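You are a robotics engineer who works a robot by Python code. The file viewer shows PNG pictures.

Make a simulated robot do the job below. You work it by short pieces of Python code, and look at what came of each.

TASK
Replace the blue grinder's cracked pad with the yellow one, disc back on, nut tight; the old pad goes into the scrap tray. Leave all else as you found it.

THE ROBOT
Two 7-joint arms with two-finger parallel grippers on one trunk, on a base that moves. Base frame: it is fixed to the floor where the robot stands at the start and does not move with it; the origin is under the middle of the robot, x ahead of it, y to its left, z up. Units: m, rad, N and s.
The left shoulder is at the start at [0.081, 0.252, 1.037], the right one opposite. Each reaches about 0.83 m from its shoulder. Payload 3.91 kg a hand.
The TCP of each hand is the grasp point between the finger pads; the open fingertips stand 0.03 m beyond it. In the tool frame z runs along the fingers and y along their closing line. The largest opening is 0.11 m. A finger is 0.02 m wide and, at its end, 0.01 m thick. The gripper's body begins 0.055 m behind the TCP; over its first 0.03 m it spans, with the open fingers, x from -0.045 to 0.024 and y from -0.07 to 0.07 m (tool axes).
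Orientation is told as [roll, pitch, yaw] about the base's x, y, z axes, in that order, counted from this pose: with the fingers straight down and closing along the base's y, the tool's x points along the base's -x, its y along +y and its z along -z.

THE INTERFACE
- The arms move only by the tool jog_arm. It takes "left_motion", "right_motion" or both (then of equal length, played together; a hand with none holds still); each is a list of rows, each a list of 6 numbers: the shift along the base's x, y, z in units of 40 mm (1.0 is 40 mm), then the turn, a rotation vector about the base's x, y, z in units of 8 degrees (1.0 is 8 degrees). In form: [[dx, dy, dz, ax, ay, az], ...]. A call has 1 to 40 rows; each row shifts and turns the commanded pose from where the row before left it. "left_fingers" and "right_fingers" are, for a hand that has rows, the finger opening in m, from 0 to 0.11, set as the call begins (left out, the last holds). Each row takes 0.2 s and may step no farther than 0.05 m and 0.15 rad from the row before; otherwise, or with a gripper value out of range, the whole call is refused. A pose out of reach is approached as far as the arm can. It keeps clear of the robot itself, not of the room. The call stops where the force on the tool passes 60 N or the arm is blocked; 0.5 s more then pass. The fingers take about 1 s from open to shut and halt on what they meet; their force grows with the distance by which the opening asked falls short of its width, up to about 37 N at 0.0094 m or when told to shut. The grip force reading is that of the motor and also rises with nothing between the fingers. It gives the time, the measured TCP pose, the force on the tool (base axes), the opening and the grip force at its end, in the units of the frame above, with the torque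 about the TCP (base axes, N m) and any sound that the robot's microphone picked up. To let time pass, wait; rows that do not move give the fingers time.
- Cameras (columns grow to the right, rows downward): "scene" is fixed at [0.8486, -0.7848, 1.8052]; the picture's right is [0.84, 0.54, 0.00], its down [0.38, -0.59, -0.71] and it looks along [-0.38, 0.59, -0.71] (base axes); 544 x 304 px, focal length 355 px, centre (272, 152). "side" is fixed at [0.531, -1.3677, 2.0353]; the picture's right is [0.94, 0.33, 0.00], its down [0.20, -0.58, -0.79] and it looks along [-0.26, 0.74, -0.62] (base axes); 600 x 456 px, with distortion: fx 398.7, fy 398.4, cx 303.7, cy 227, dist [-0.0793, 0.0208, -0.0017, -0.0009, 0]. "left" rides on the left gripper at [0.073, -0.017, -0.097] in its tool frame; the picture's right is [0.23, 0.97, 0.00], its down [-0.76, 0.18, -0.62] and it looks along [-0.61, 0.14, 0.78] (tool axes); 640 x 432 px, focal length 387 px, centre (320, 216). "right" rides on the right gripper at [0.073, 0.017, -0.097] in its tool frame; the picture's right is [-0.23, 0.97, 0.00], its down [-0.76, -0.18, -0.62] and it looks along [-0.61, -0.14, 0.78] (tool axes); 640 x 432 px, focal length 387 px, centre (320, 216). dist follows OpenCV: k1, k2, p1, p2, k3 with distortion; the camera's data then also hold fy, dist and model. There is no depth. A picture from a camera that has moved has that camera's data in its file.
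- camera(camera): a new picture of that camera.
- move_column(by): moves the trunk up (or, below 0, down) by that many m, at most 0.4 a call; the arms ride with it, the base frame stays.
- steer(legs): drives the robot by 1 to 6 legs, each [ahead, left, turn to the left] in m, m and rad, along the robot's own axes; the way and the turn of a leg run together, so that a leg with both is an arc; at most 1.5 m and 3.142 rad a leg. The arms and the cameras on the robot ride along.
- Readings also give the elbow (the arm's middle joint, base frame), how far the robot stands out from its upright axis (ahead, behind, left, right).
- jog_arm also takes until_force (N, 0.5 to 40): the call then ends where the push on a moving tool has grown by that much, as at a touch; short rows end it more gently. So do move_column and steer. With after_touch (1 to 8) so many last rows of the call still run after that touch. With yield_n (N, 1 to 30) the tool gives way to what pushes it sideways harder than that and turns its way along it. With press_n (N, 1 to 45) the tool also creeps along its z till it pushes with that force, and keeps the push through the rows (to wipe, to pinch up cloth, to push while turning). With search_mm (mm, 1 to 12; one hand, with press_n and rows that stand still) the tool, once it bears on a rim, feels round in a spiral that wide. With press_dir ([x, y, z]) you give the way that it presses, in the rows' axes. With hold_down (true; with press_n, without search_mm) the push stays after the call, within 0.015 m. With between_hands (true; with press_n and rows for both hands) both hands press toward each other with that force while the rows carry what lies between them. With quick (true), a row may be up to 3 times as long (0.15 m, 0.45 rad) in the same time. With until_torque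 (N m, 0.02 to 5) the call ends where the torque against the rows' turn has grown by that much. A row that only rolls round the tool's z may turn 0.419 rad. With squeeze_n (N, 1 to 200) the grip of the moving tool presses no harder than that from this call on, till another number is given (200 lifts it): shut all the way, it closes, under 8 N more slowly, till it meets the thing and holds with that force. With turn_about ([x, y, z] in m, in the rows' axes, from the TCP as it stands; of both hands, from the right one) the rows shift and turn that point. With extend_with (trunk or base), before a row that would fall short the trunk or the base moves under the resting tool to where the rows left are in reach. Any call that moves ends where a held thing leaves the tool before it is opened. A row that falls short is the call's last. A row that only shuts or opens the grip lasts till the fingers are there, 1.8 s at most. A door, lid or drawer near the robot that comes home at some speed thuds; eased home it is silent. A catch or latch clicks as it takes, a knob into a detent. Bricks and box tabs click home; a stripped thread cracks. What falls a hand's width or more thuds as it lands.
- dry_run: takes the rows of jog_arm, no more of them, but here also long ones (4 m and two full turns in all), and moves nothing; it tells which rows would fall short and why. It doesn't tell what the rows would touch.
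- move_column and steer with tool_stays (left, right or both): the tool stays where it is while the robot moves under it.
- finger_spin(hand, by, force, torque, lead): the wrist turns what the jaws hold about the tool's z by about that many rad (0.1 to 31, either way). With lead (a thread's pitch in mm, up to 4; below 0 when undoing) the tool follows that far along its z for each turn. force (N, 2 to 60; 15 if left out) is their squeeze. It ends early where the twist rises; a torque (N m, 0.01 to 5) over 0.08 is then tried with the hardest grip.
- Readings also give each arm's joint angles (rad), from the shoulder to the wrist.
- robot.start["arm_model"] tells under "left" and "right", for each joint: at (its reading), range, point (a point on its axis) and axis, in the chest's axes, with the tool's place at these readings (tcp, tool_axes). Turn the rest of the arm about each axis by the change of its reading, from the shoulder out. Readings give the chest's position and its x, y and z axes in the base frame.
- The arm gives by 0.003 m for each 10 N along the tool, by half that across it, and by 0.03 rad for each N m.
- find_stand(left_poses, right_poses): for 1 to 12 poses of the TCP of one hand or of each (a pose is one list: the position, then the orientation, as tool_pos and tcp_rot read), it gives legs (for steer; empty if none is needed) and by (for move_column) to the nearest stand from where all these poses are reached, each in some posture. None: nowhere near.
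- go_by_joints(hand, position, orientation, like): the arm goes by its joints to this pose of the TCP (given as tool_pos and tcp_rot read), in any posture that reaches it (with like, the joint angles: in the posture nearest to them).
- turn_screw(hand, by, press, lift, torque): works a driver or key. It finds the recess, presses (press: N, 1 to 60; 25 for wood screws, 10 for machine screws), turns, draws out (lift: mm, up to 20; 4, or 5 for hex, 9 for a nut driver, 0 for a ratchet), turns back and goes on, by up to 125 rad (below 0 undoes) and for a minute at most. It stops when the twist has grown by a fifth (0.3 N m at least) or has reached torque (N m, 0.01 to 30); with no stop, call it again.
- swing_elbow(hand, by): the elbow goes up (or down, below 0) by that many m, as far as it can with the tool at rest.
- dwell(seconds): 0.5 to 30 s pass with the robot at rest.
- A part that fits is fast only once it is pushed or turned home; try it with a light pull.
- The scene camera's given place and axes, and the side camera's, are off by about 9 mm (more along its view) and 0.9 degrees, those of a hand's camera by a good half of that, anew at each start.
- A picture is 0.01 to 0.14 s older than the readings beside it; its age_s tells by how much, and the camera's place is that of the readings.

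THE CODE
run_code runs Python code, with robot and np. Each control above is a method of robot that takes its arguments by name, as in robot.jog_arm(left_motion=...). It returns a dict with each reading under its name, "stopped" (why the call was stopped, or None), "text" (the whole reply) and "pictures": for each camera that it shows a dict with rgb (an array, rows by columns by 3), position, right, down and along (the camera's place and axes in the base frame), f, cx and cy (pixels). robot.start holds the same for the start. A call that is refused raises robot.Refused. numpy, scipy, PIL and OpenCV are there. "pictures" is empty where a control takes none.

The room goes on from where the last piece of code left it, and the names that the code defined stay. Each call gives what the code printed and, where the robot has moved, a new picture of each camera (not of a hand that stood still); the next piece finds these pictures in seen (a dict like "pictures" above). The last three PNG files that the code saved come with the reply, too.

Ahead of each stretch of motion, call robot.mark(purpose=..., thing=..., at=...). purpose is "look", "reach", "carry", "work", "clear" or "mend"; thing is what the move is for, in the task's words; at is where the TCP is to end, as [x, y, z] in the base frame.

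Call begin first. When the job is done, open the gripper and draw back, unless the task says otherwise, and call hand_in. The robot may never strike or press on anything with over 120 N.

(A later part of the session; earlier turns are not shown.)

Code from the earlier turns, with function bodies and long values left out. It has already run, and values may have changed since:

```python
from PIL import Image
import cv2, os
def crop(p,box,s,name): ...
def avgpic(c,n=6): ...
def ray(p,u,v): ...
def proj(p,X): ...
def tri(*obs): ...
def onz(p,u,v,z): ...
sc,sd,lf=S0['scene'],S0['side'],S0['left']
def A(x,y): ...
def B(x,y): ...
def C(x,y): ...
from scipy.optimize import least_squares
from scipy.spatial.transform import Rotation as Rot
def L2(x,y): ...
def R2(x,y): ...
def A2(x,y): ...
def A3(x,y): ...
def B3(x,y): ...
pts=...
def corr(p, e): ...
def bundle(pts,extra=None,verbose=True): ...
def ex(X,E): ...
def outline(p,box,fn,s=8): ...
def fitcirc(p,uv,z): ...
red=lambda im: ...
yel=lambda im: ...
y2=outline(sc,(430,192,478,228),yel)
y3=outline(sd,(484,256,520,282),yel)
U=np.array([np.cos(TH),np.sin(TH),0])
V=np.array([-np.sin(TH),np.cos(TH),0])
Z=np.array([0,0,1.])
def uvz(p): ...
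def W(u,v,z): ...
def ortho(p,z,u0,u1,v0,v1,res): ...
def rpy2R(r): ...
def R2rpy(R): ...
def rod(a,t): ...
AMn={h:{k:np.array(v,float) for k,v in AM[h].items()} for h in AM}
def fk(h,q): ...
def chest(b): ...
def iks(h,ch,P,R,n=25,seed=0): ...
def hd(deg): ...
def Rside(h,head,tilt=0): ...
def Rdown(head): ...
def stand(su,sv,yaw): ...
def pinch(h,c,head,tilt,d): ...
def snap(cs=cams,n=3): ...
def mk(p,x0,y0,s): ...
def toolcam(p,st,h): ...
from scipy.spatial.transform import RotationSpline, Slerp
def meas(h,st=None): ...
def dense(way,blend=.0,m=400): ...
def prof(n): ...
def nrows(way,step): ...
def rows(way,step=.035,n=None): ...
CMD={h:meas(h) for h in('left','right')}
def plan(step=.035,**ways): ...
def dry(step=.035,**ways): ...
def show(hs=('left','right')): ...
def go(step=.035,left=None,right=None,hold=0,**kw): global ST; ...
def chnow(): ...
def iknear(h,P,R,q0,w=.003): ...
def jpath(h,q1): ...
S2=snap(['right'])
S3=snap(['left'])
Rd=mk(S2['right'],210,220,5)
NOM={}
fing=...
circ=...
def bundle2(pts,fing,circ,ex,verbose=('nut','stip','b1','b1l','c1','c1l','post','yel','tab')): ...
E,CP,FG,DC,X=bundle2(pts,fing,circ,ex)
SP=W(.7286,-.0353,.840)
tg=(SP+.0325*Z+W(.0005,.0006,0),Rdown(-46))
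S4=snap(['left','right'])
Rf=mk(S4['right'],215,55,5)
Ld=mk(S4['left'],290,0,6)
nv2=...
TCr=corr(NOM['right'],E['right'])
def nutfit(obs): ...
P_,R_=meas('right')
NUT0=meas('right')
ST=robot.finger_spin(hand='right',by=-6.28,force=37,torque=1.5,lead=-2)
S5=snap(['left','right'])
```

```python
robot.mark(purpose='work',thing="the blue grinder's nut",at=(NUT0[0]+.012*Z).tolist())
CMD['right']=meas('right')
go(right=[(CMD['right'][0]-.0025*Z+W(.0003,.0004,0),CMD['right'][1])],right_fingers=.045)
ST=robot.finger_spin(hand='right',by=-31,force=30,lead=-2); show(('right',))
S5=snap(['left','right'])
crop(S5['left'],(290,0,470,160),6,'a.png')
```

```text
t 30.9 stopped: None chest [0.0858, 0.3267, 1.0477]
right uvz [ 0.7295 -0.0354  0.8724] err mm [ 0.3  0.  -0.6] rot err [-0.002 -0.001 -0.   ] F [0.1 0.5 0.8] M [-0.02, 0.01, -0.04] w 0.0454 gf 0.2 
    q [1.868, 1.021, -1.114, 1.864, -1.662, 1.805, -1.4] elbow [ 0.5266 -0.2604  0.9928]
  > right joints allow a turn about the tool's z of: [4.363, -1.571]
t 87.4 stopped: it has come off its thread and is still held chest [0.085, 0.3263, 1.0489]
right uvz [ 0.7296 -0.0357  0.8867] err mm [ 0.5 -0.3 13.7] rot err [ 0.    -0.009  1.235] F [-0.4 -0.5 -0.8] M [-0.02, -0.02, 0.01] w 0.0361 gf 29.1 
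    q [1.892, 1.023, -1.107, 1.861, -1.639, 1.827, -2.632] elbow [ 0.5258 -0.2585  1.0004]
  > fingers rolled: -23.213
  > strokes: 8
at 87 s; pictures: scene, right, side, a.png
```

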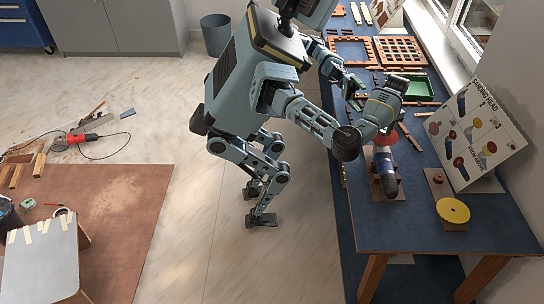

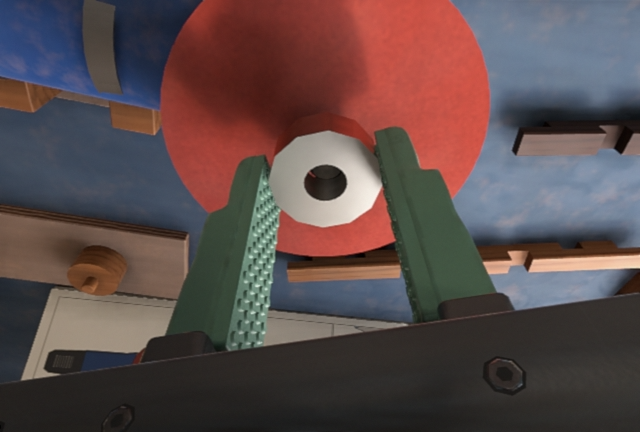

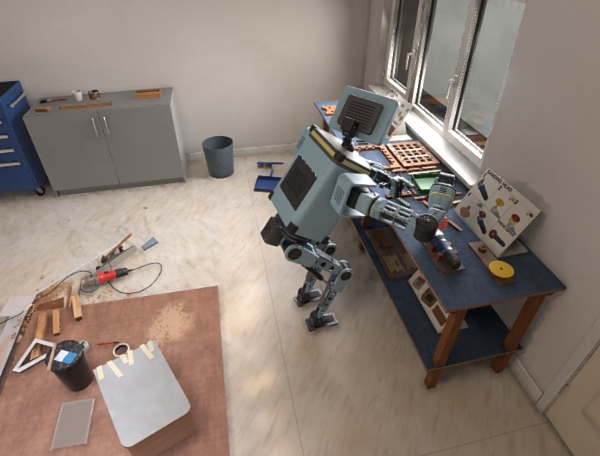

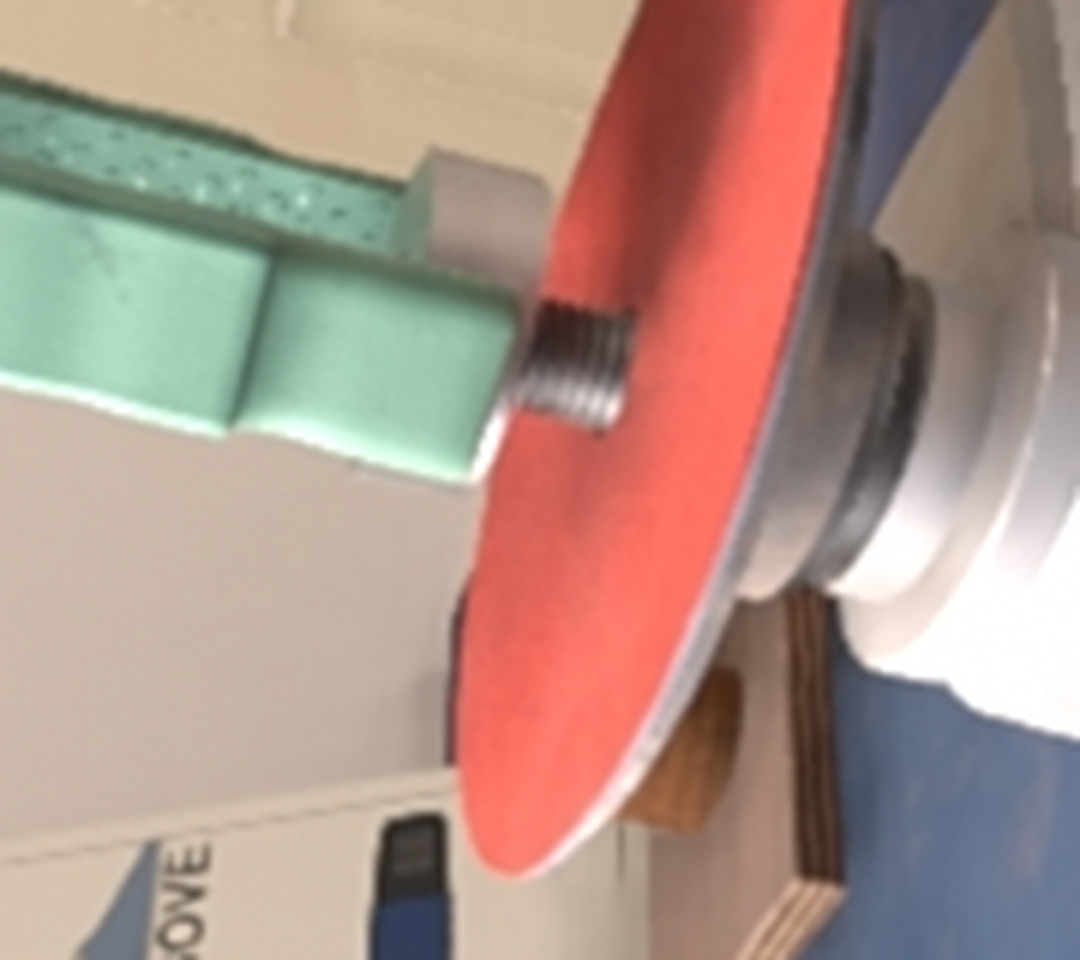

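```python
S6=S5; NUTOFF=meas('right'); CMD['right']=meas('right')
NP=W(.622,-.19,.7515)
w=[(CMD['right'][0]+.014*Z,CMD['right'][1]),(W(.68,-.11,.895),Rdown(12)),(W(.624,-.187,.83),Rdown(3)),(NP+.005*Z,Rdown(3))]
print(robot.dry_run(**plan(.03,right=w))['text'])
robot.mark(purpose='carry',thing='the nut',at=NP.tolist())
go(step=.03,right=w)
ST=robot.jog_arm(right_motion=[[0,0,-.025,0,0,0]]*10,until_force=3); show(('right',)); CMD['right']=meas('right')
```

```text
every row is in reach
t 90.3 stopped: None chest [0.086, 0.3264, 1.0465]
right uvz [ 0.6225 -0.1897  0.7564] err mm [ 0.5  0.3 -0.1] rot err [-0.001  0.004  0.001] F [ 0.1 -0.4 -0.4] M [-0.06, 0.02, -0.01] w 0.0361 gf 36.4 
    q [1.614, 1.59, -1.319, 2.082, -1.707, 1.311, -2.543] elbow [ 0.3664 -0.3434  1.0282]
  > right joints allow a turn about the tool's z of: [5.411, -0.349]
t 92.4 stopped: stopped in row 8 (right hand): the force on the tool changed by as much as was asked; the commanded pose now lies on the row's line, as far along as the tool got chest [0.0858, 0.3264, 1.0466]
right uvz [ 0.6214 -0.1908  0.7531] err mm [-0.6 -0.8 -3.4] rot err [ 0.002  0.002 -0.   ] F [ 0.4 -1.1  0.4] M [-0.02, 0.02, 0.01] w 0.0361 gf 37.2 
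    q [1.606, 1.59, -1.323, 2.079, -1.712, 1.299, -2.546] elbow [ 0.3709 -0.3446  1.0317]
  > right joints allow a turn about the tool's z of: [5.411, -0.349]
at 92 s; pictures: scene, right, side
```

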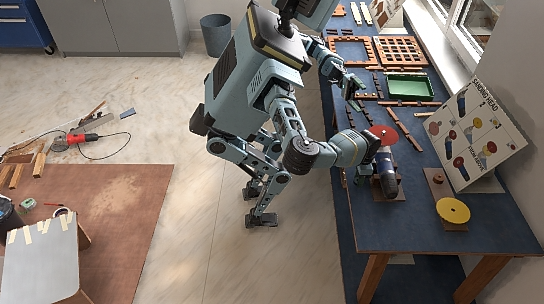

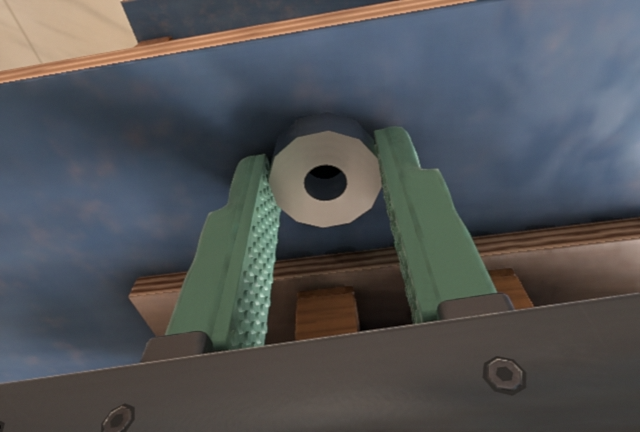

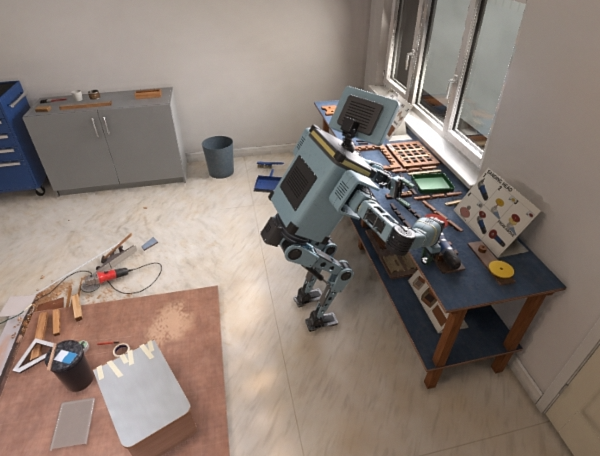

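```python
robot.mark(purpose='clear',thing='the nut',at=(CMD['right'][0]-.001*Z).tolist())
go(right=[(CMD['right'][0]-.001*Z,CMD['right'][1])],right_fingers=.048)
NUTPARK=meas('right'); S7=snap(['right','left'])
PR=pinch('right',SP-.003*Z,35,0,.125)
Rm=Slerp([0,1],Rot.from_matrix([CMD['right'][1],PR[1]]))
w=[(CMD['right'][0]+.03*Z,CMD['right'][1]),(W(.615,-.16,.835),Rm(.35).as_matrix()),PR]
a=plan(.04,right=w); print(len(a['right_motion']),robot.dry_run(**a)['text'])
q=np.array(ST['right_joint angles']); L,Pd,Rdd=dense([CMD['right']]+w)
for i in range(0,400,36):
    q,e=iknear('right',Pd[i],Rdd[i].as_matrix(),q); print(uvz(Pd[i]),q.round(2),round(e,4))
crop(S7['left'],(290,0,470,160),6,'a.png')
```

```text
t 93.0 stopped: None chest [0.0858, 0.3264, 1.0466]
right uvz [ 0.622  -0.1911  0.7515] err mm [ 0.6 -0.4 -0.6] rot err [-0.001  0.     0.001] F [ 0.4 -0.1 -0.3] M [-0.03, 0.0, 0.0] w 0.0482 gf 0.0 
    q [1.604, 1.59, -1.325, 2.079, -1.714, 1.295, -2.546] elbow [ 0.3684 -0.3467  1.0273]
  > right joints allow a turn about the tool's z of: [5.411, -0.349]
19 every row is in reach
[ 0.6214 -0.1908  0.7521] [ 1.6   1.59 -1.32  2.08 -1.71  1.29 -2.55] 0.0
[ 0.6211 -0.1898  0.7941] [ 1.66  1.66 -1.27  2.11 -1.6   1.32 -2.56] 0.0
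[ 0.6192 -0.1828  0.8147] [ 1.69  1.74 -1.28  2.13 -1.47  1.19 -2.57] 0.0
[ 0.6166 -0.1723  0.8284] [ 1.72  1.82 -1.31  2.16 -1.36  1.05 -2.58] 0.0
[ 0.6151 -0.1619  0.8347] [ 1.75  1.88 -1.38  2.19 -1.26  0.89 -2.61] 0.0
[ 0.6151 -0.1538  0.8355] [ 1.79  1.92 -1.48  2.21 -1.14  0.73 -2.68] 0.0
[ 0.6156 -0.1458  0.836 ] [ 1.86  1.96 -1.61  2.23 -1.    0.58 -2.79] 0.0
[ 0.6165 -0.138   0.8363] [ 1.99  1.99 -1.79  2.24 -0.84  0.46 -2.93] 0.0001
[ 0.6179 -0.1302  0.8366] [ 2.27  2.05 -2.06  2.25 -0.77  0.42 -3.  ] 0.0001
[ 0.6199 -0.1226  0.8368] [ 2.55  2.16 -2.31  2.26 -0.79  0.41 -3.  ] 0.0001
[ 0.6225 -0.115   0.837 ] [ 2.76  2.31 -2.47  2.26 -0.82  0.41 -3.  ] 0.0
[ 0.6259 -0.1076  0.837 ] [ 2.93  2.5  -2.57  2.26 -0.9   0.44 -2.97] 0.0001
at 93 s; pictures: scene, right, side, a.png
```

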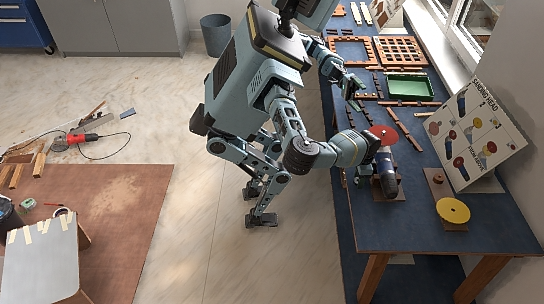

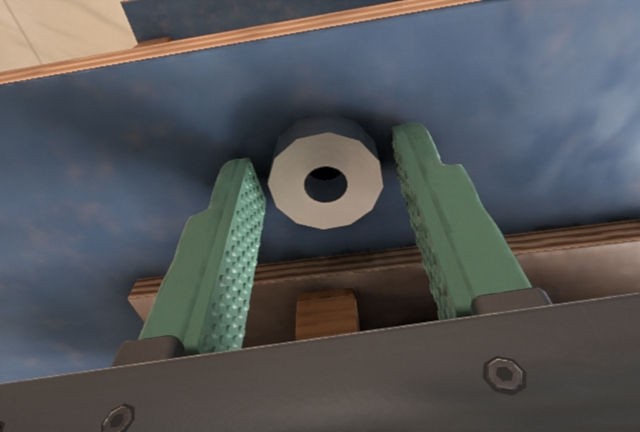

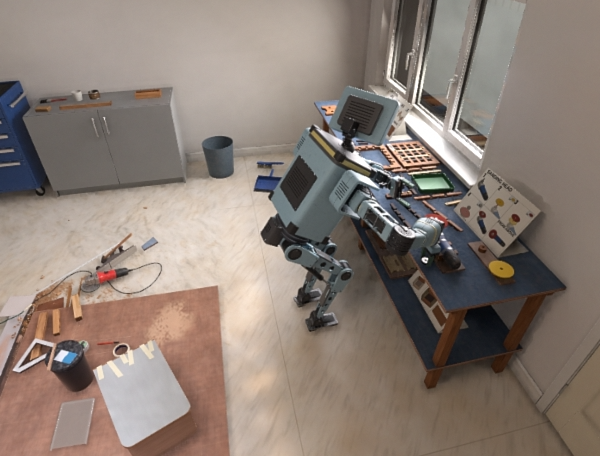

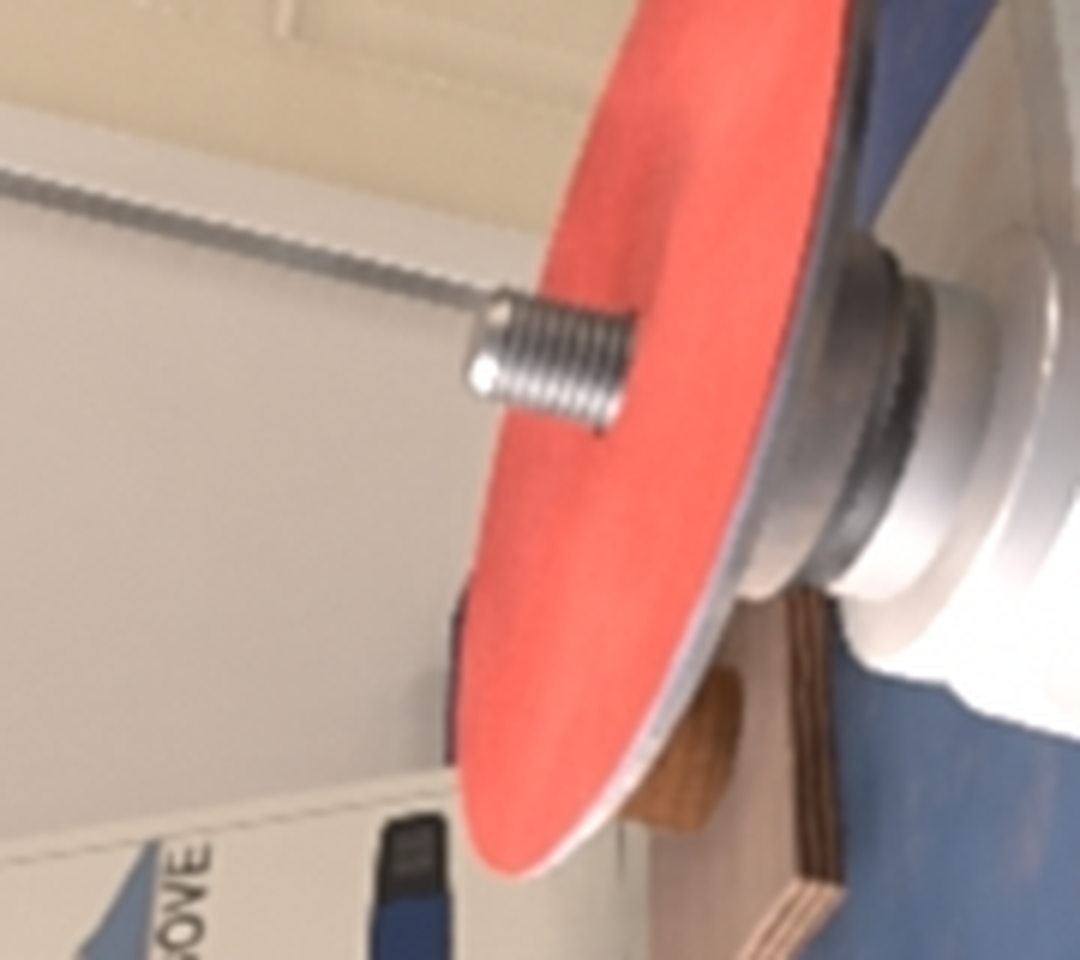

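```python
def bodypts(P_,R_,w=.03):
    B=[[x,y,z] for x in(-.045,.024) for y in(-.07,.07) for z in(-.055,-.1)]+[[x,y,.03] for x in(-.01,.01) for y in(-w/2-.01,w/2+.01)]+[[.09,.017,-.097]]
    return P_+np.array(B)@R_.T
def jpath2(h,q0,q1,n=9):
    c,cr=chnow()
    for t in np.linspace(0,1,n):
        p,R_,ps=fk(h,q0+t*(q1-q0)); Bp=bodypts(c+cr@p,cr@R_)
        print(round(t,2),'tcp',uvz(c+cr@p),'low',uvz(Bp[Bp[:,2].argmin()]),'dspindle',np.linalg.norm((Bp-SP)[:,:2],axis=1).min().round(3),'elbow',uvz(c+cr@ps[3]))
up=(W(.618,-.19,.80),CMD['right'][1])
q0,e=iknear('right',*up,ST['right_joint angles'])
q1,e=iknear('right',*PR,[1.0,1.5,-1.1,2.26,-1.3,-.7,-2.4]); print(q0.round(2),q1.round(2),e)
jpath2('right',q0,q1)
```

```text
[ 1.67  1.63 -1.25  2.12 -1.63  1.41 -2.55] [ 0.85  1.8  -1.26  2.26 -1.75 -0.93 -1.82] 8.653448108470843e-05
0.0 tcp [ 0.618  -0.1901  0.8   ] low [ 0.6093 -0.2154  0.7699] dspindle 0.108 elbow [ 0.3572 -0.3476  1.04  ]
0.12 tcp [ 0.6327 -0.1663  0.7766] low [ 0.6261 -0.1862  0.7422] dspindle 0.092 elbow [ 0.3517 -0.3484  1.0428]
0.25 tcp [ 0.6441 -0.1441  0.7625] low [ 0.6403 -0.1577  0.7248] dspindle 0.082 elbow [ 0.3469 -0.3491  1.0466]
0.38 tcp [ 0.6519 -0.1249  0.7575] low [ 0.6514 -0.1316  0.7177] dspindle 0.079 elbow [ 0.343  -0.3494  1.0515]
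0.5 tcp [ 0.6558 -0.1098  0.7608] low [ 0.6589 -0.1093  0.7206] dspindle 0.064 elbow [ 0.3402 -0.3494  1.0573]
0.62 tcp [ 0.6553 -0.0998  0.7717] low [ 0.6623 -0.0921  0.7328] dspindle 0.058 elbow [ 0.3385 -0.3491  1.0637]
0.75 tcp [ 0.6503 -0.0958  0.789 ] low [ 0.5857 -0.141   0.7413] dspindle 0.061 elbow [ 0.3382 -0.3485  1.0707]
0.88 tcp [ 0.6407 -0.0981  0.8112] low [ 0.5778 -0.1275  0.7506] dspindle 0.074 elbow [ 0.3391 -0.3475  1.0779]
1.0 tcp [ 0.6263 -0.107   0.837 ] low [ 0.5674 -0.1189  0.767 ] dspindle 0.095 elbow [ 0.3415 -0.3462  1.0851]
at 93 s; pictures: none, as the robot has not moved
```

```python
def smoothq(h,q0,Ppath,Rend,qend,w_end=.02):
    c,cr=chnow(); n=len(Ppath); rg=AMn[h]['range']; q0=np.array(q0,float)
    Q0=q0+np.outer(np.arange(1,n+1)/n,np.array(qend)-q0)
    def f(x):
        Q=x.reshape(n,7); r=[]
        for i in range(n):
            p,R_,_=fk(h,Q[i]); r+=list(c+cr@p-Ppath[i])
        r+=list(.3*Rot.from_matrix(cr@R_@Rend.T).as_rotvec())
        r+=list(.01*(np.diff(np.r_[[q0],Q],axis=0)*[2,2,2,1,1,1,1]).ravel())+list(w_end*.1*(Q[-1]-qend))
        return np.array(r)
    s=least_squares(f,Q0.ravel(),max_nfev=30); Q=s.x.reshape(n,7)
    return Q,[(Ppath[i],cr@fk(h,Q[i])[1]) for i in range(n)]
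def ortho3(R): u,_,v=np.linalg.svd(R); return u@v
up=(CMD['right'][0]+.028*Z,CMD['right'][1])
q0,_=iknear('right',*up,ST['right_joint angles'])
Pp=[W(.617,-.19,.812),W(.612,-.185,.832),W(.607,-.175,.84),W(.605,-.162,.842),W(.605,-.148,.842),W(.609,-.134,.841),W(.616,-.12,.839),PR[0]]
Q,wq=smoothq('right',q0,Pp,PR[1],[1.2,1.75,-1.5,2.26,-1.75,-.9,-1.82]); print(Q.round(2))
w=[up]+[(p,ortho3(R)) for p,R in wq[:-1]]+[PR]
for p,R in w:
    Bp=bodypts(p,R); d=np.linalg.norm((Bp-SP)[:,:2],axis=1); print(uvz(p),Bp[:,2].min().round(3),d.min().round(3),uvz(Bp[d.argmin()]))
def longrows(way):
    return [np.r_[(b[0]-a[0])/.04,Rot.from_matrix(b[1]@a[1].T).as_rotvec()/np.radians(8)].tolist() for a,b in zip(way[:-1],way[1:])]
for n in('tray1','tray2','tray3','tray4'): print(uvz(X[n]))
YP=W(.931,-.36,.766); TR=W(.97,.455,.765)
rest=[pinch('right',SP,35,0,.07),pinch('right',SP+.045*Z,35,0,.07),pinch('right',W(.88,.28,.88),40,12,.07),pinch('right',TR,35,32,.07),pinch('right',W(.88,.28,.88),35,25,.07),pinch('right',W(.85,-.3,.9),20,22,.07),pinch('right',YP,20,22,.07),pinch('right',W(.88,-.3,.9),20,22,.07),pinch('right',SP+.045*Z,35,0,.07)]
r=robot.dry_run(right_motion=longrows([CMD['right']]+w+rest)); print({k:v for k,v in r.items() if k!='pictures'})
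```

```text
[[ 1.67  1.78 -1.28  2.22 -1.66  1.14 -2.46]
 [ 1.66  1.92 -1.3   2.32 -1.67  0.9  -2.36]
 [ 1.63  2.02 -1.35  2.38 -1.68  0.63 -2.26]
 [ 1.58  2.07 -1.42  2.41 -1.71  0.35 -2.17]
 [ 1.53  2.08 -1.51  2.42 -1.75  0.06 -2.07]
 [ 1.47  2.03 -1.59  2.39 -1.78 -0.23 -1.98]
 [ 1.43  1.93 -1.67  2.34 -1.81 -0.52 -1.88]
 [ 1.39  1.8  -1.72  2.26 -1.83 -0.8  -1.78]]
[ 0.6214 -0.1908  0.7801] 0.75 0.106 [ 0.6627 -0.1187  0.8353]
[ 0.617 -0.19   0.812] 0.778 0.12 [ 0.6536 -0.1284  0.8814]
[ 0.612 -0.185  0.832] 0.796 0.133 [ 0.642  -0.1358  0.9134]
[ 0.607 -0.175  0.84 ] 0.802 0.145 [ 0.6298 -0.1408  0.9309]
[ 0.605 -0.162  0.842] 0.802 0.137 [ 0.6362 -0.1367  0.8388]
[ 0.605 -0.148  0.842] 0.803 0.128 [ 0.6377 -0.1249  0.8467]
[ 0.609 -0.134  0.841] 0.796 0.117 [ 0.6419 -0.1143  0.8534]
[ 0.616 -0.12   0.839] 0.779 0.107 [ 0.6481 -0.105   0.8583]
[ 0.6262 -0.107   0.837 ] 0.767 0.096 [ 0.645  -0.0816  0.812 ]
[0.8872 0.5465 0.7553]
[1.1087 0.5327 0.7553]
[1.0839 0.3608 0.7552]
[0.8681 0.3723 0.7552]
{'stopped': None, 'text': 'right hand would fall short: row 12, 13, 14, 15, 16, 18 (row 12: the arm would meet the other arm; short by 0.043 m and 0.035 rad; another posture of the arm reaches the last pose; with extend_with the robot looks for a place from which the rows are in reach)', 'right hand would fall short': 'row 12, 13, 14, 15, 16, 18 (row 12: the arm would meet the other arm; short by 0.043 m and 0.035 rad; another posture of the arm reaches the last pose; with extend_with the robot looks for a place from which the rows are in reach)'}
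at 93 s; pictures: scene, side
```

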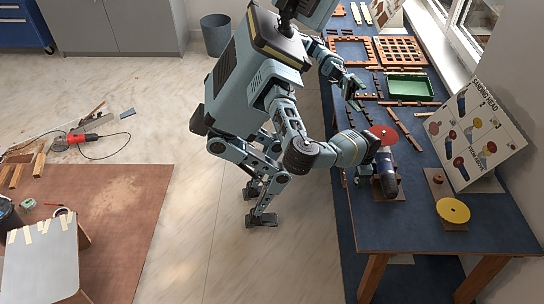

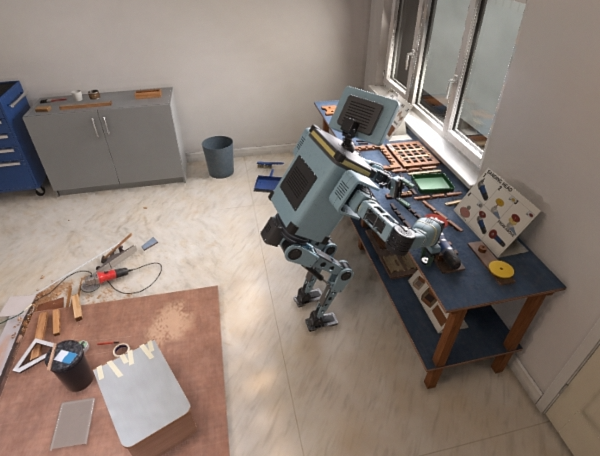

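```python
print(robot.dry_run(**plan(.042,right=w))['text'])
robot.mark(purpose='reach',thing='the cracked pad',at=PR[0].tolist())
a=plan(.042,right=w)
go(step=.042,right=w)
PL=pinch('left',SP-.0008*Z,-68,0,.103)
robot.mark(purpose='reach',thing='the disc',at=PL[0].tolist())
go(step=.025,left=[pinch('left',SP+.004*Z,-68,0,.13),PL],left_fingers=.012)
S8=snap(['left','right']); ST8=ST
Image.fromarray(np.rot90(S8['left']['rgb'],-1)).resize((864,1280),Image.LANCZOS).save('a.png')
Image.fromarray(np.rot90(S8['right']['rgb'],1)).resize((864,1280),Image.LANCZOS).save('b.png')
```

```text
every row is in reach
t 97.4 stopped: None chest [0.0859, 0.3264, 1.0464]
right uvz [ 0.6256 -0.1059  0.837 ] err mm [-0.6  1.1  0. ] rot err [-0.007  0.004  0.001] F [ 0.6  0.2 -0.1] M [-0.02, -0.02, 0.01] w 0.0482 gf 0.0 
    q [2.962, 2.543, -2.559, 2.267, -0.988, 0.475, -2.89] elbow [ 0.1612 -0.2418  0.8273]
  > right joints allow a turn about the tool's z of: [5.76, 0.0]
t 99.2 stopped: None chest [0.0858, 0.3265, 1.0464]
left uvz [0.6907 0.0617 0.8408] err mm [0.7 1.5 1.6] rot err [ 0.003  0.    -0.003] F [0.5 0.  0.6] M [0.02, -0.03, 0.0] w 0.0125 gf 0.0 
    q [1.543, 0.099, -1.435, 1.548, -0.058, -0.079, 2.58] elbow [0.5005 0.5221 0.8444]
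  > left joints allow a turn about the tool's z of: [5.411, -2.269]
at 99 s; pictures: scene, right, left, side, a.png, b.png
```

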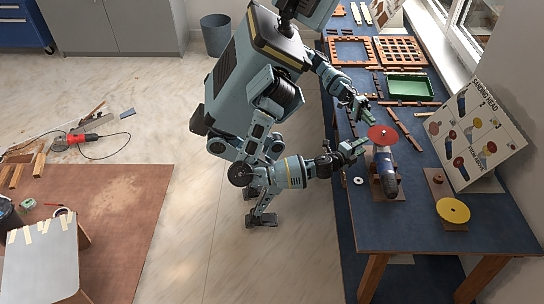

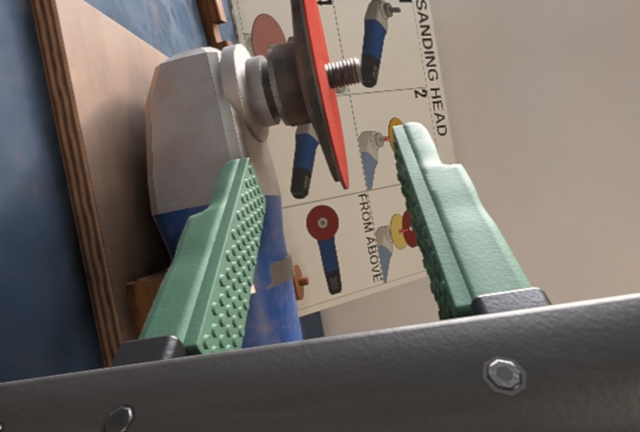

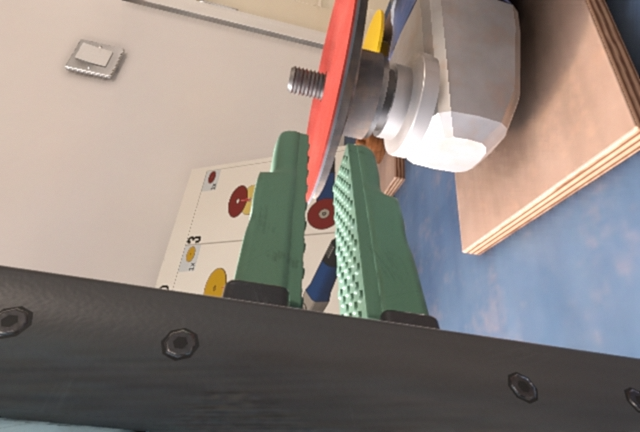

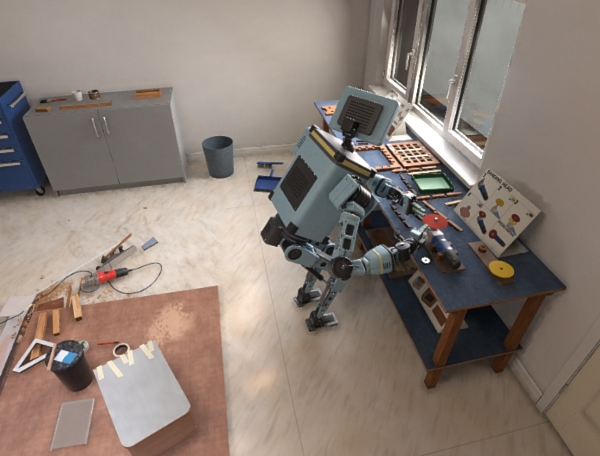

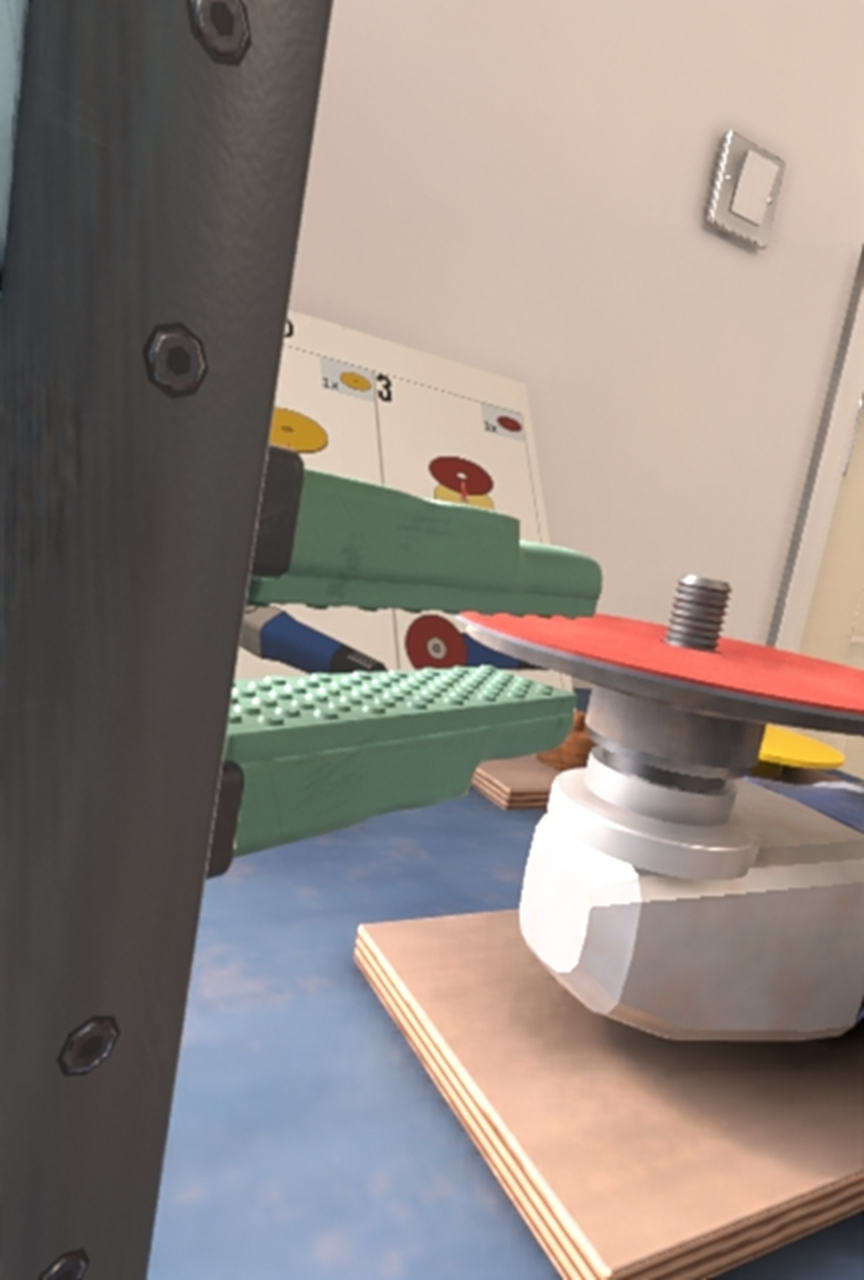

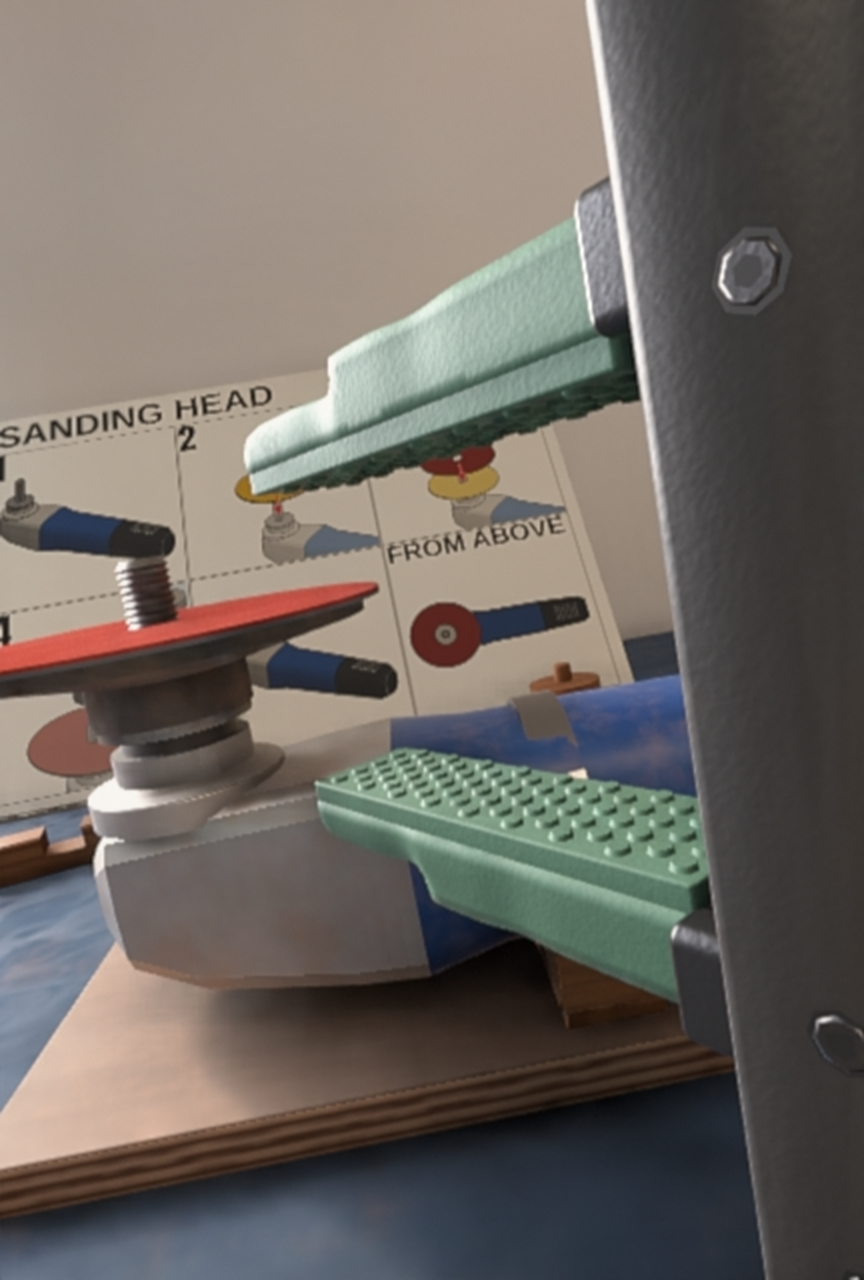

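```python
def zoom(p,box,s,name,lines=(),rot=0):
    im=np.array(Image.fromarray(p['rgb']).crop(box).resize((int((box[2]-box[0])*s),int((box[3]-box[1])*s)),Image.BICUBIC))
    for uv,col in lines:
        q=((np.array(uv)+.5-np.array(box[:2]))*s-.5)
        for a in q:
            if abs(a).max()<5000: cv2.circle(im,(int(round(a[0])),int(round(a[1]))),1,col,-1)
    Image.fromarray(np.rot90(im,rot)).save(name)
def ring(c,r,n=180,a=U,b=V): t=np.linspace(0,2*np.pi,n); return c+r*(np.outer(np.cos(t),a)+np.outer(np.sin(t),b))
def cam(p): return corr(p,E[p['name']])
for h,nm,box in(('left','a.png',(270,50,400,215)),('right','b.png',(255,35,385,200))):
    c=cam(S8[h]); zoom(S8[h],box,8,nm,[(proj(c,ring(SP,.0625)),(0,255,0)),(proj(c,ring(SP+.0166*Z,.0048,24)),(0,255,255))])
crop(S8['left'],(350,0,420,70),12,'c.png')
```

```text
at 99 s; pictures: a.png, b.png, c.png
```

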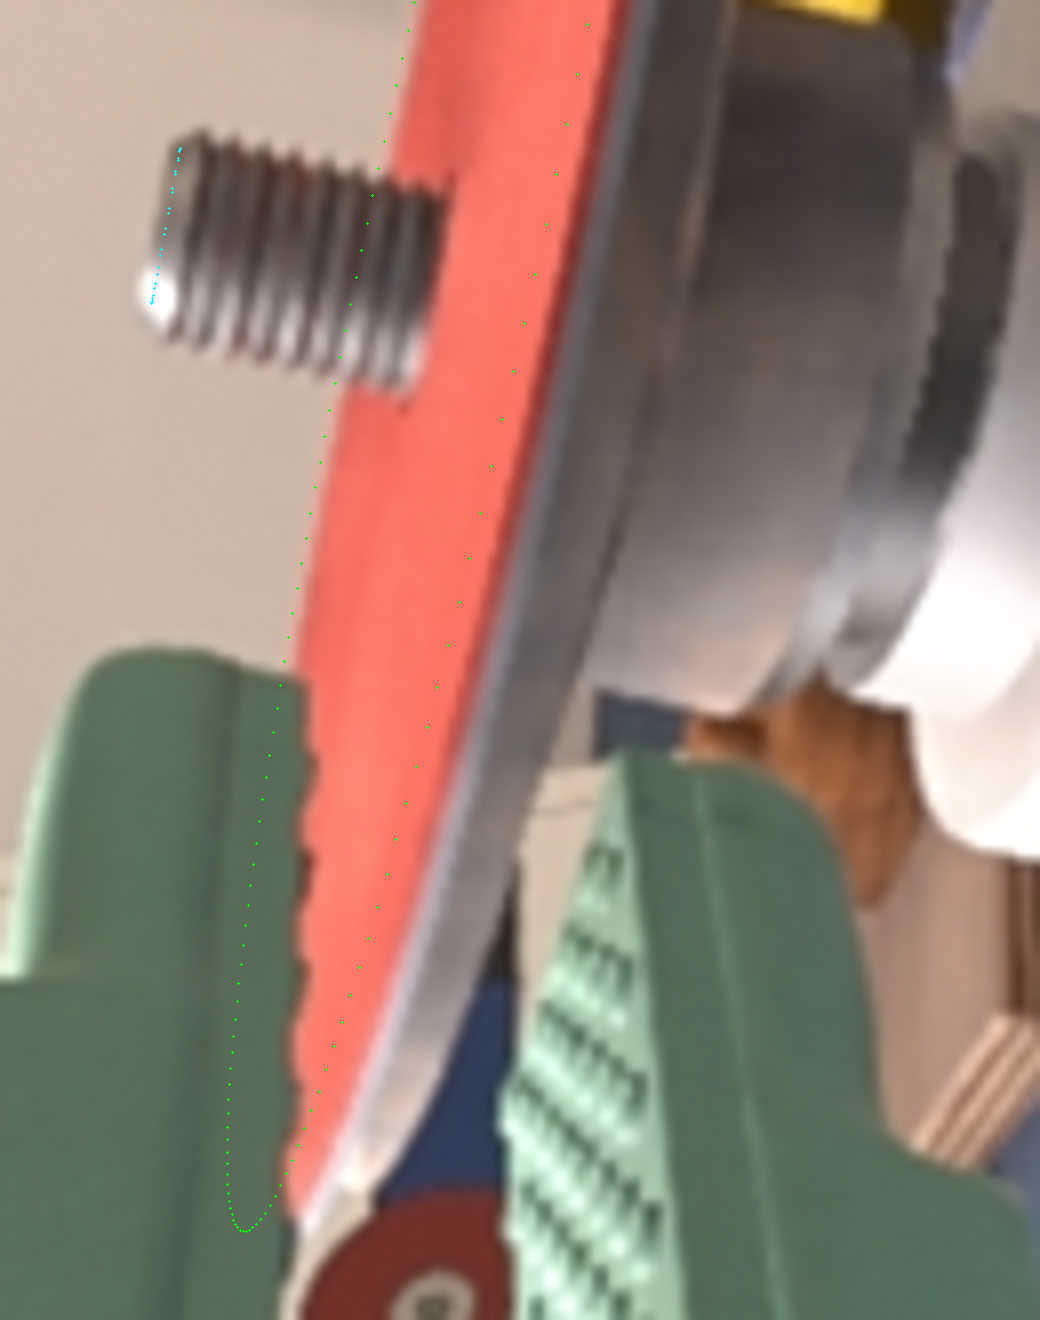

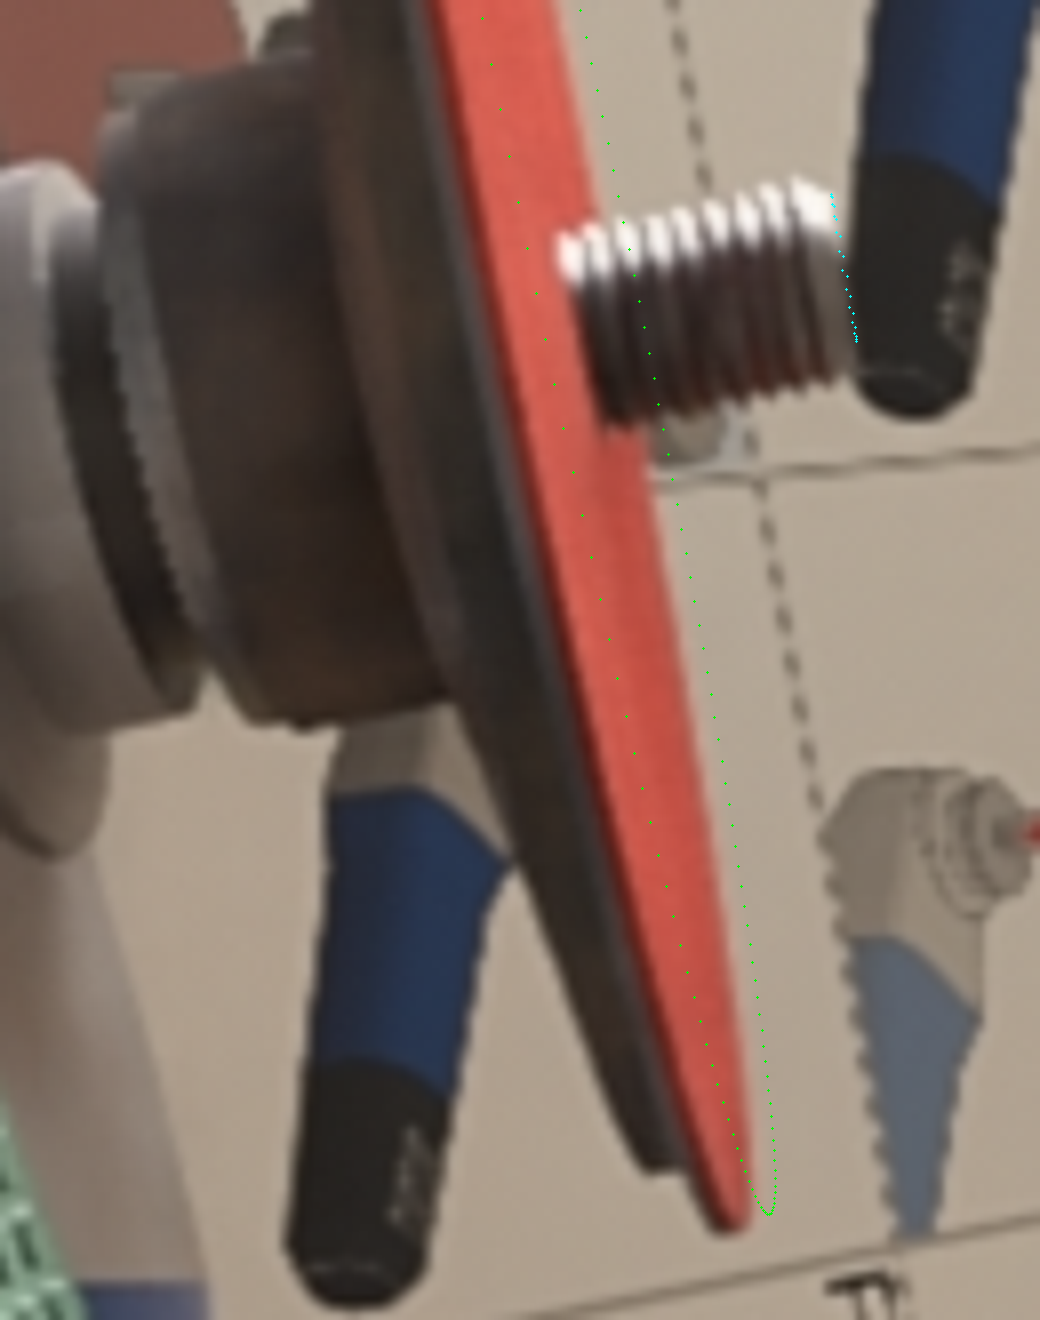

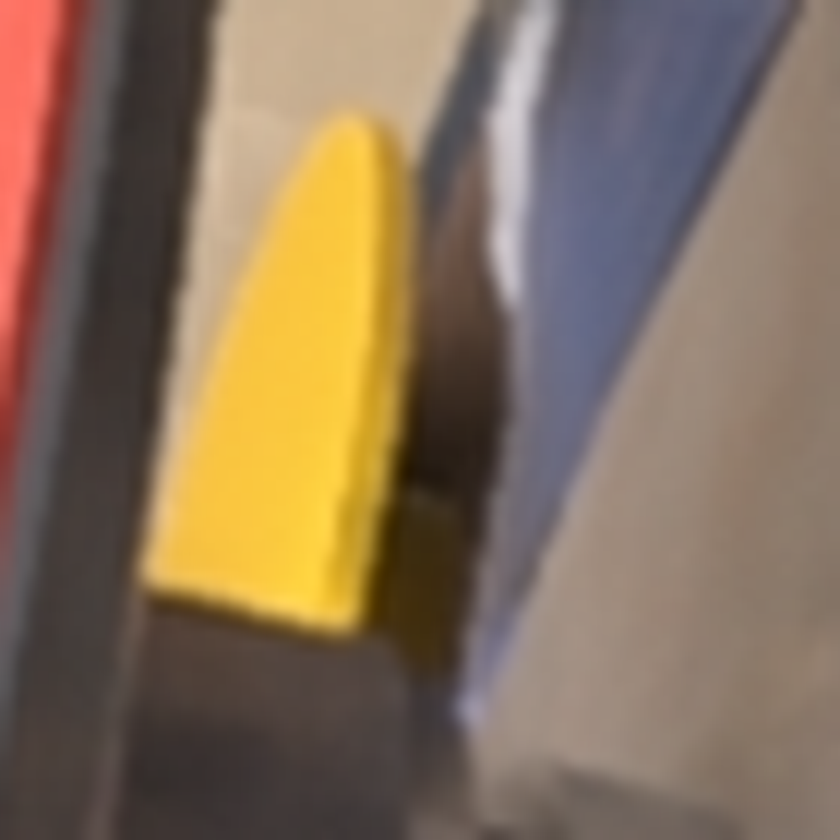

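```python
Le=mk(S8['left'],270,50,8); Rg=mk(S8['right'],255,35,8); Lf=mk(S8['left'],350,0,12)
def rotL(p): return lambda x,y:(p,y/2-.5,431.5-x/2)
def rotR(p): return lambda x,y:(p,639.5-y/2,x/2-.5)
Lr=rotL(S8['left']); Rr_=rotR(S8['right'])
pts['stip']+=[Le(160,222),Rg(843,272),Rf(545,667)]
pts['nut'].append(Rf(546,632))
pts['b4'].append(Lr(359,926)); pts['c1'].append(Lr(511,792)); pts['c1l'].append(Lr(505,810))
fing+=[('left',.0125,1,-1,Le(305,679)),('left',.0125,1,1,Le(620,750)),('right',.0474,1,-1,Rf(176,511)),('right',.0474,-1,-1,Rf(264,727)),('right',.0474,1,1,Rf(883,359))]
circ+=[(S8['left'],np.array([Le(*a)[1:] for a in[(421,20),(398,140),(332,450),(306,600),(613,20),(567,250),(517,500),(461,750),(392,990),(338,1150)]])),
       (S8['right'],np.array([Rg(*a)[1:] for a in[(557,20),(590,180),(660,530),(708,800),(740,1040),(443,20),(487,250),(540,500),(598,750),(660,990),(708,1150)]])),
       (S4['right'],np.array([q for q in outline(S4['right'],(135,0,515,290),red,4)[::40] if q[1]>3 and ((q[1]<200 and abs(q[0]-323)>150 and not(q[0]>323 and q[1]>170 and q[0]<480)) or (q[1]>270 and 270<q[0]<380))]))]
E,CP,FG,DC,X=bundle2(pts,fing,circ,ex)
TCr=corr(NOM['right'],E['right']); TCl=corr(NOM['left'],E['left'])
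def toolpose(c,T):
    Mw=np.array([c['right'],c['down'],c['along']]).T; Mt=np.array([T['right'],T['down'],T['along']]).T
    R_=ortho3(Mw@Mt.T); return c['position']-R_@T['position'],R_
for h,T in(('left',TCl),('right',TCr)):
    P_,R_=toolpose(CP[id(S8[h])],T); print(h,uvz(P_),uvz(meas(h)[0]),'disc in tool',(R_.T@(DC[:3]-P_)).round(4),'tip',(R_.T@(X['stip']-P_)).round(4))
# yellow pad
def fitring(obs,x0,r=None):
    def f(x):
        return np.concatenate([(np.linalg.norm(np.array([onz(c,u,v,x[2]) if 0 else (lambda o,d:o+d*(x[2]-o[2])/d[2])(*ray(c,u,v)) for u,v in uv])[:,:2]-x[:2],axis=1)-(r or x[3]))/s for c,uv,s in obs])
    s=least_squares(f,x0,loss='soft_l1',x_scale=.001); return uvz(s.x[:3]),s.x[3],np.std(s.fun)
yl=np.array([Lf(*a)[1:] for a in[(350,110),(290,180),(232,300),(185,440),(150,560),(382,200),(368,350),(342,500),(320,600)]])
yr=np.array([Rd(*a)[1:] for a in[(80,585),(180,569),(280,578),(360,608)]])
print(fitring([(CP[id(sc)],y2[::40],.002),(CP[id(sd)],y3[::40],.003),(CP[id(S8['left'])],yl,.002),(CP[id(S2['right'])],yr,.001)],np.r_[YP,.0575]))
c=CP[id(S8['right'])]
for nm,a in(('pad rim bottom',(645,1170)),('pad rim top',(690,1168)),('disc low',(715,1232)),('disc top',(738,1230)),('hub bottom',(250,724)),('hub top',(455,700)),('hub b2',(100,135))):
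    o,d=ray(c,*Rg(*a)[1:]); t=((X['stip']-o)[:2]@d[:2])/(d[:2]@d[:2]); Q=o+t*d; print(nm,'r',np.linalg.norm((Q-X['stip'])[:2]).round(4),'z',Q[2].round(4))
```

```text
cost 93.94399974264394 329
scene [ 0.0039 -0.0002 -0.0077  0.0072 -0.0099  0.0034] [0.0044 0.004  0.0052 0.0023 0.0028 0.003 ]
side [ 0.0007 -0.0011  0.0067  0.0028  0.0045 -0.0073] [0.0046 0.0045 0.0066 0.002  0.0022 0.0033]
left [-0.0011 -0.      0.0025 -0.0015  0.0037  0.0005] [0.0002 0.0005 0.0005 0.0017 0.0012 0.0011]
right [-0.0026 -0.0015  0.0079  0.0039  0.0057  0.0035] [0.0002 0.0005 0.0005 0.0022 0.0011 0.0011]
finger [0.0096 0.0009 0.0282] [0.0001 0.0001 0.0006] disc [ 0.7292 -0.0354  0.8383] 0.0629
nut [ 0.729  -0.0352  0.8524] [0.0006 0.0004 0.0006]
b1 [0.6698 0.0157 0.7316] [0.0009 0.0005 0.0009]
tab [ 0.571  -0.4909  0.7216] [0.0023 0.0012 0.0023]
yel [ 0.9319 -0.3486  0.7554] [0.0029 0.0117 0.0113]
post [ 0.9339 -0.1888  0.7549] [0.0018 0.0008 0.0013]
c1 [ 0.8979 -0.1195  0.73  ] [0.0015 0.0006 0.0008]
stip [ 0.7289 -0.0354  0.8564] [0.0005 0.0003 0.0004]
b1l [0.6704 0.0148 0.7201] [0.0012 0.0006 0.0013]
c1l [ 0.8983 -0.1188  0.7198] [0.0019 0.0006 0.0011]
left [0.6914 0.0605 0.8399] [0.6907 0.0617 0.8408] disc in tool [0.0007 0.0014 0.1031] tip [ 0.0009 -0.0167  0.1029]
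right [ 0.6253 -0.1066  0.8369] [ 0.6256 -0.1057  0.837 ] disc in tool [-0.002   0.0024  0.1259] tip [-0.0017  0.0205  0.1255]
(array([ 0.932 , -0.3492,  0.7541]), np.float64(0.05797877390997445), np.float64(0.4589421791653995))
pad rim bottom r 0.0574 z 0.8319
pad rim top r 0.0579 z 0.8351
disc low r 0.0627 z 0.8361
disc top r 0.0628 z 0.8377
hub bottom r 0.0208 z 0.8096
hub top r 0.0223 z 0.8245
hub b2 r 0.0195 z 0.8092
at 99 s; pictures: none, as the robot has not moved
```

```python
SP=W(.7289,-.0354,.8383)
P0,Rl=CMD['left']; f=Rl[:,2]
P1=P0+.007*f-.0023*Z+.0007*Rl[:,0]
robot.mark(purpose='reach',thing='the disc',at=(P1+.0103*f).tolist())
go(step=.004,left=[(P1,Rl)],left_fingers=.0065)
ST=robot.jog_arm(left_motion=[(np.r_[f*.0103/7/.04,0,0,0]).tolist()]*7,until_force=2.5); CMD['left']=(P1+.0103*f,Rl); show(('left',))
S9=snap(['left','right'])
zoom(S9['left'],(270,50,400,230),7,'a.png')
```

```text
t 100.5 stopped: None chest [0.0858, 0.3264, 1.0464]
left uvz [0.6933 0.0541 0.8365] err mm [ 1.3  0.7 -0.4] rot err [ 0.003  0.    -0.003] F [ 0.1 -0.6 -0.3] M [0.01, -0.05, 0.0] w 0.0067 gf 0.2 
    q [1.534, 0.075, -1.433, 1.518, -0.061, -0.072, 2.571] elbow [0.5024 0.5157 0.842 ]
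  > left joints allow a turn about the tool's z of: [5.411, -2.269]
t 102.3 stopped: None chest [0.0859, 0.3264, 1.0464]
left uvz [0.6949 0.045  0.8373] err mm [-0.9  1.1  0.4] rot err [ 0.003  0.    -0.003] F [ 0.2 -1.1  0.2] M [-0.03, 0.0, -0.03] w 0.0067 gf 0.1 
    q [1.539, 0.047, -1.433, 1.485, -0.056, -0.066, 2.567] elbow [0.5026 0.5041 0.8458]
  > left joints allow a turn about the tool's z of: [5.236, -2.269]
at 102 s; pictures: scene, left, side, a.png
```

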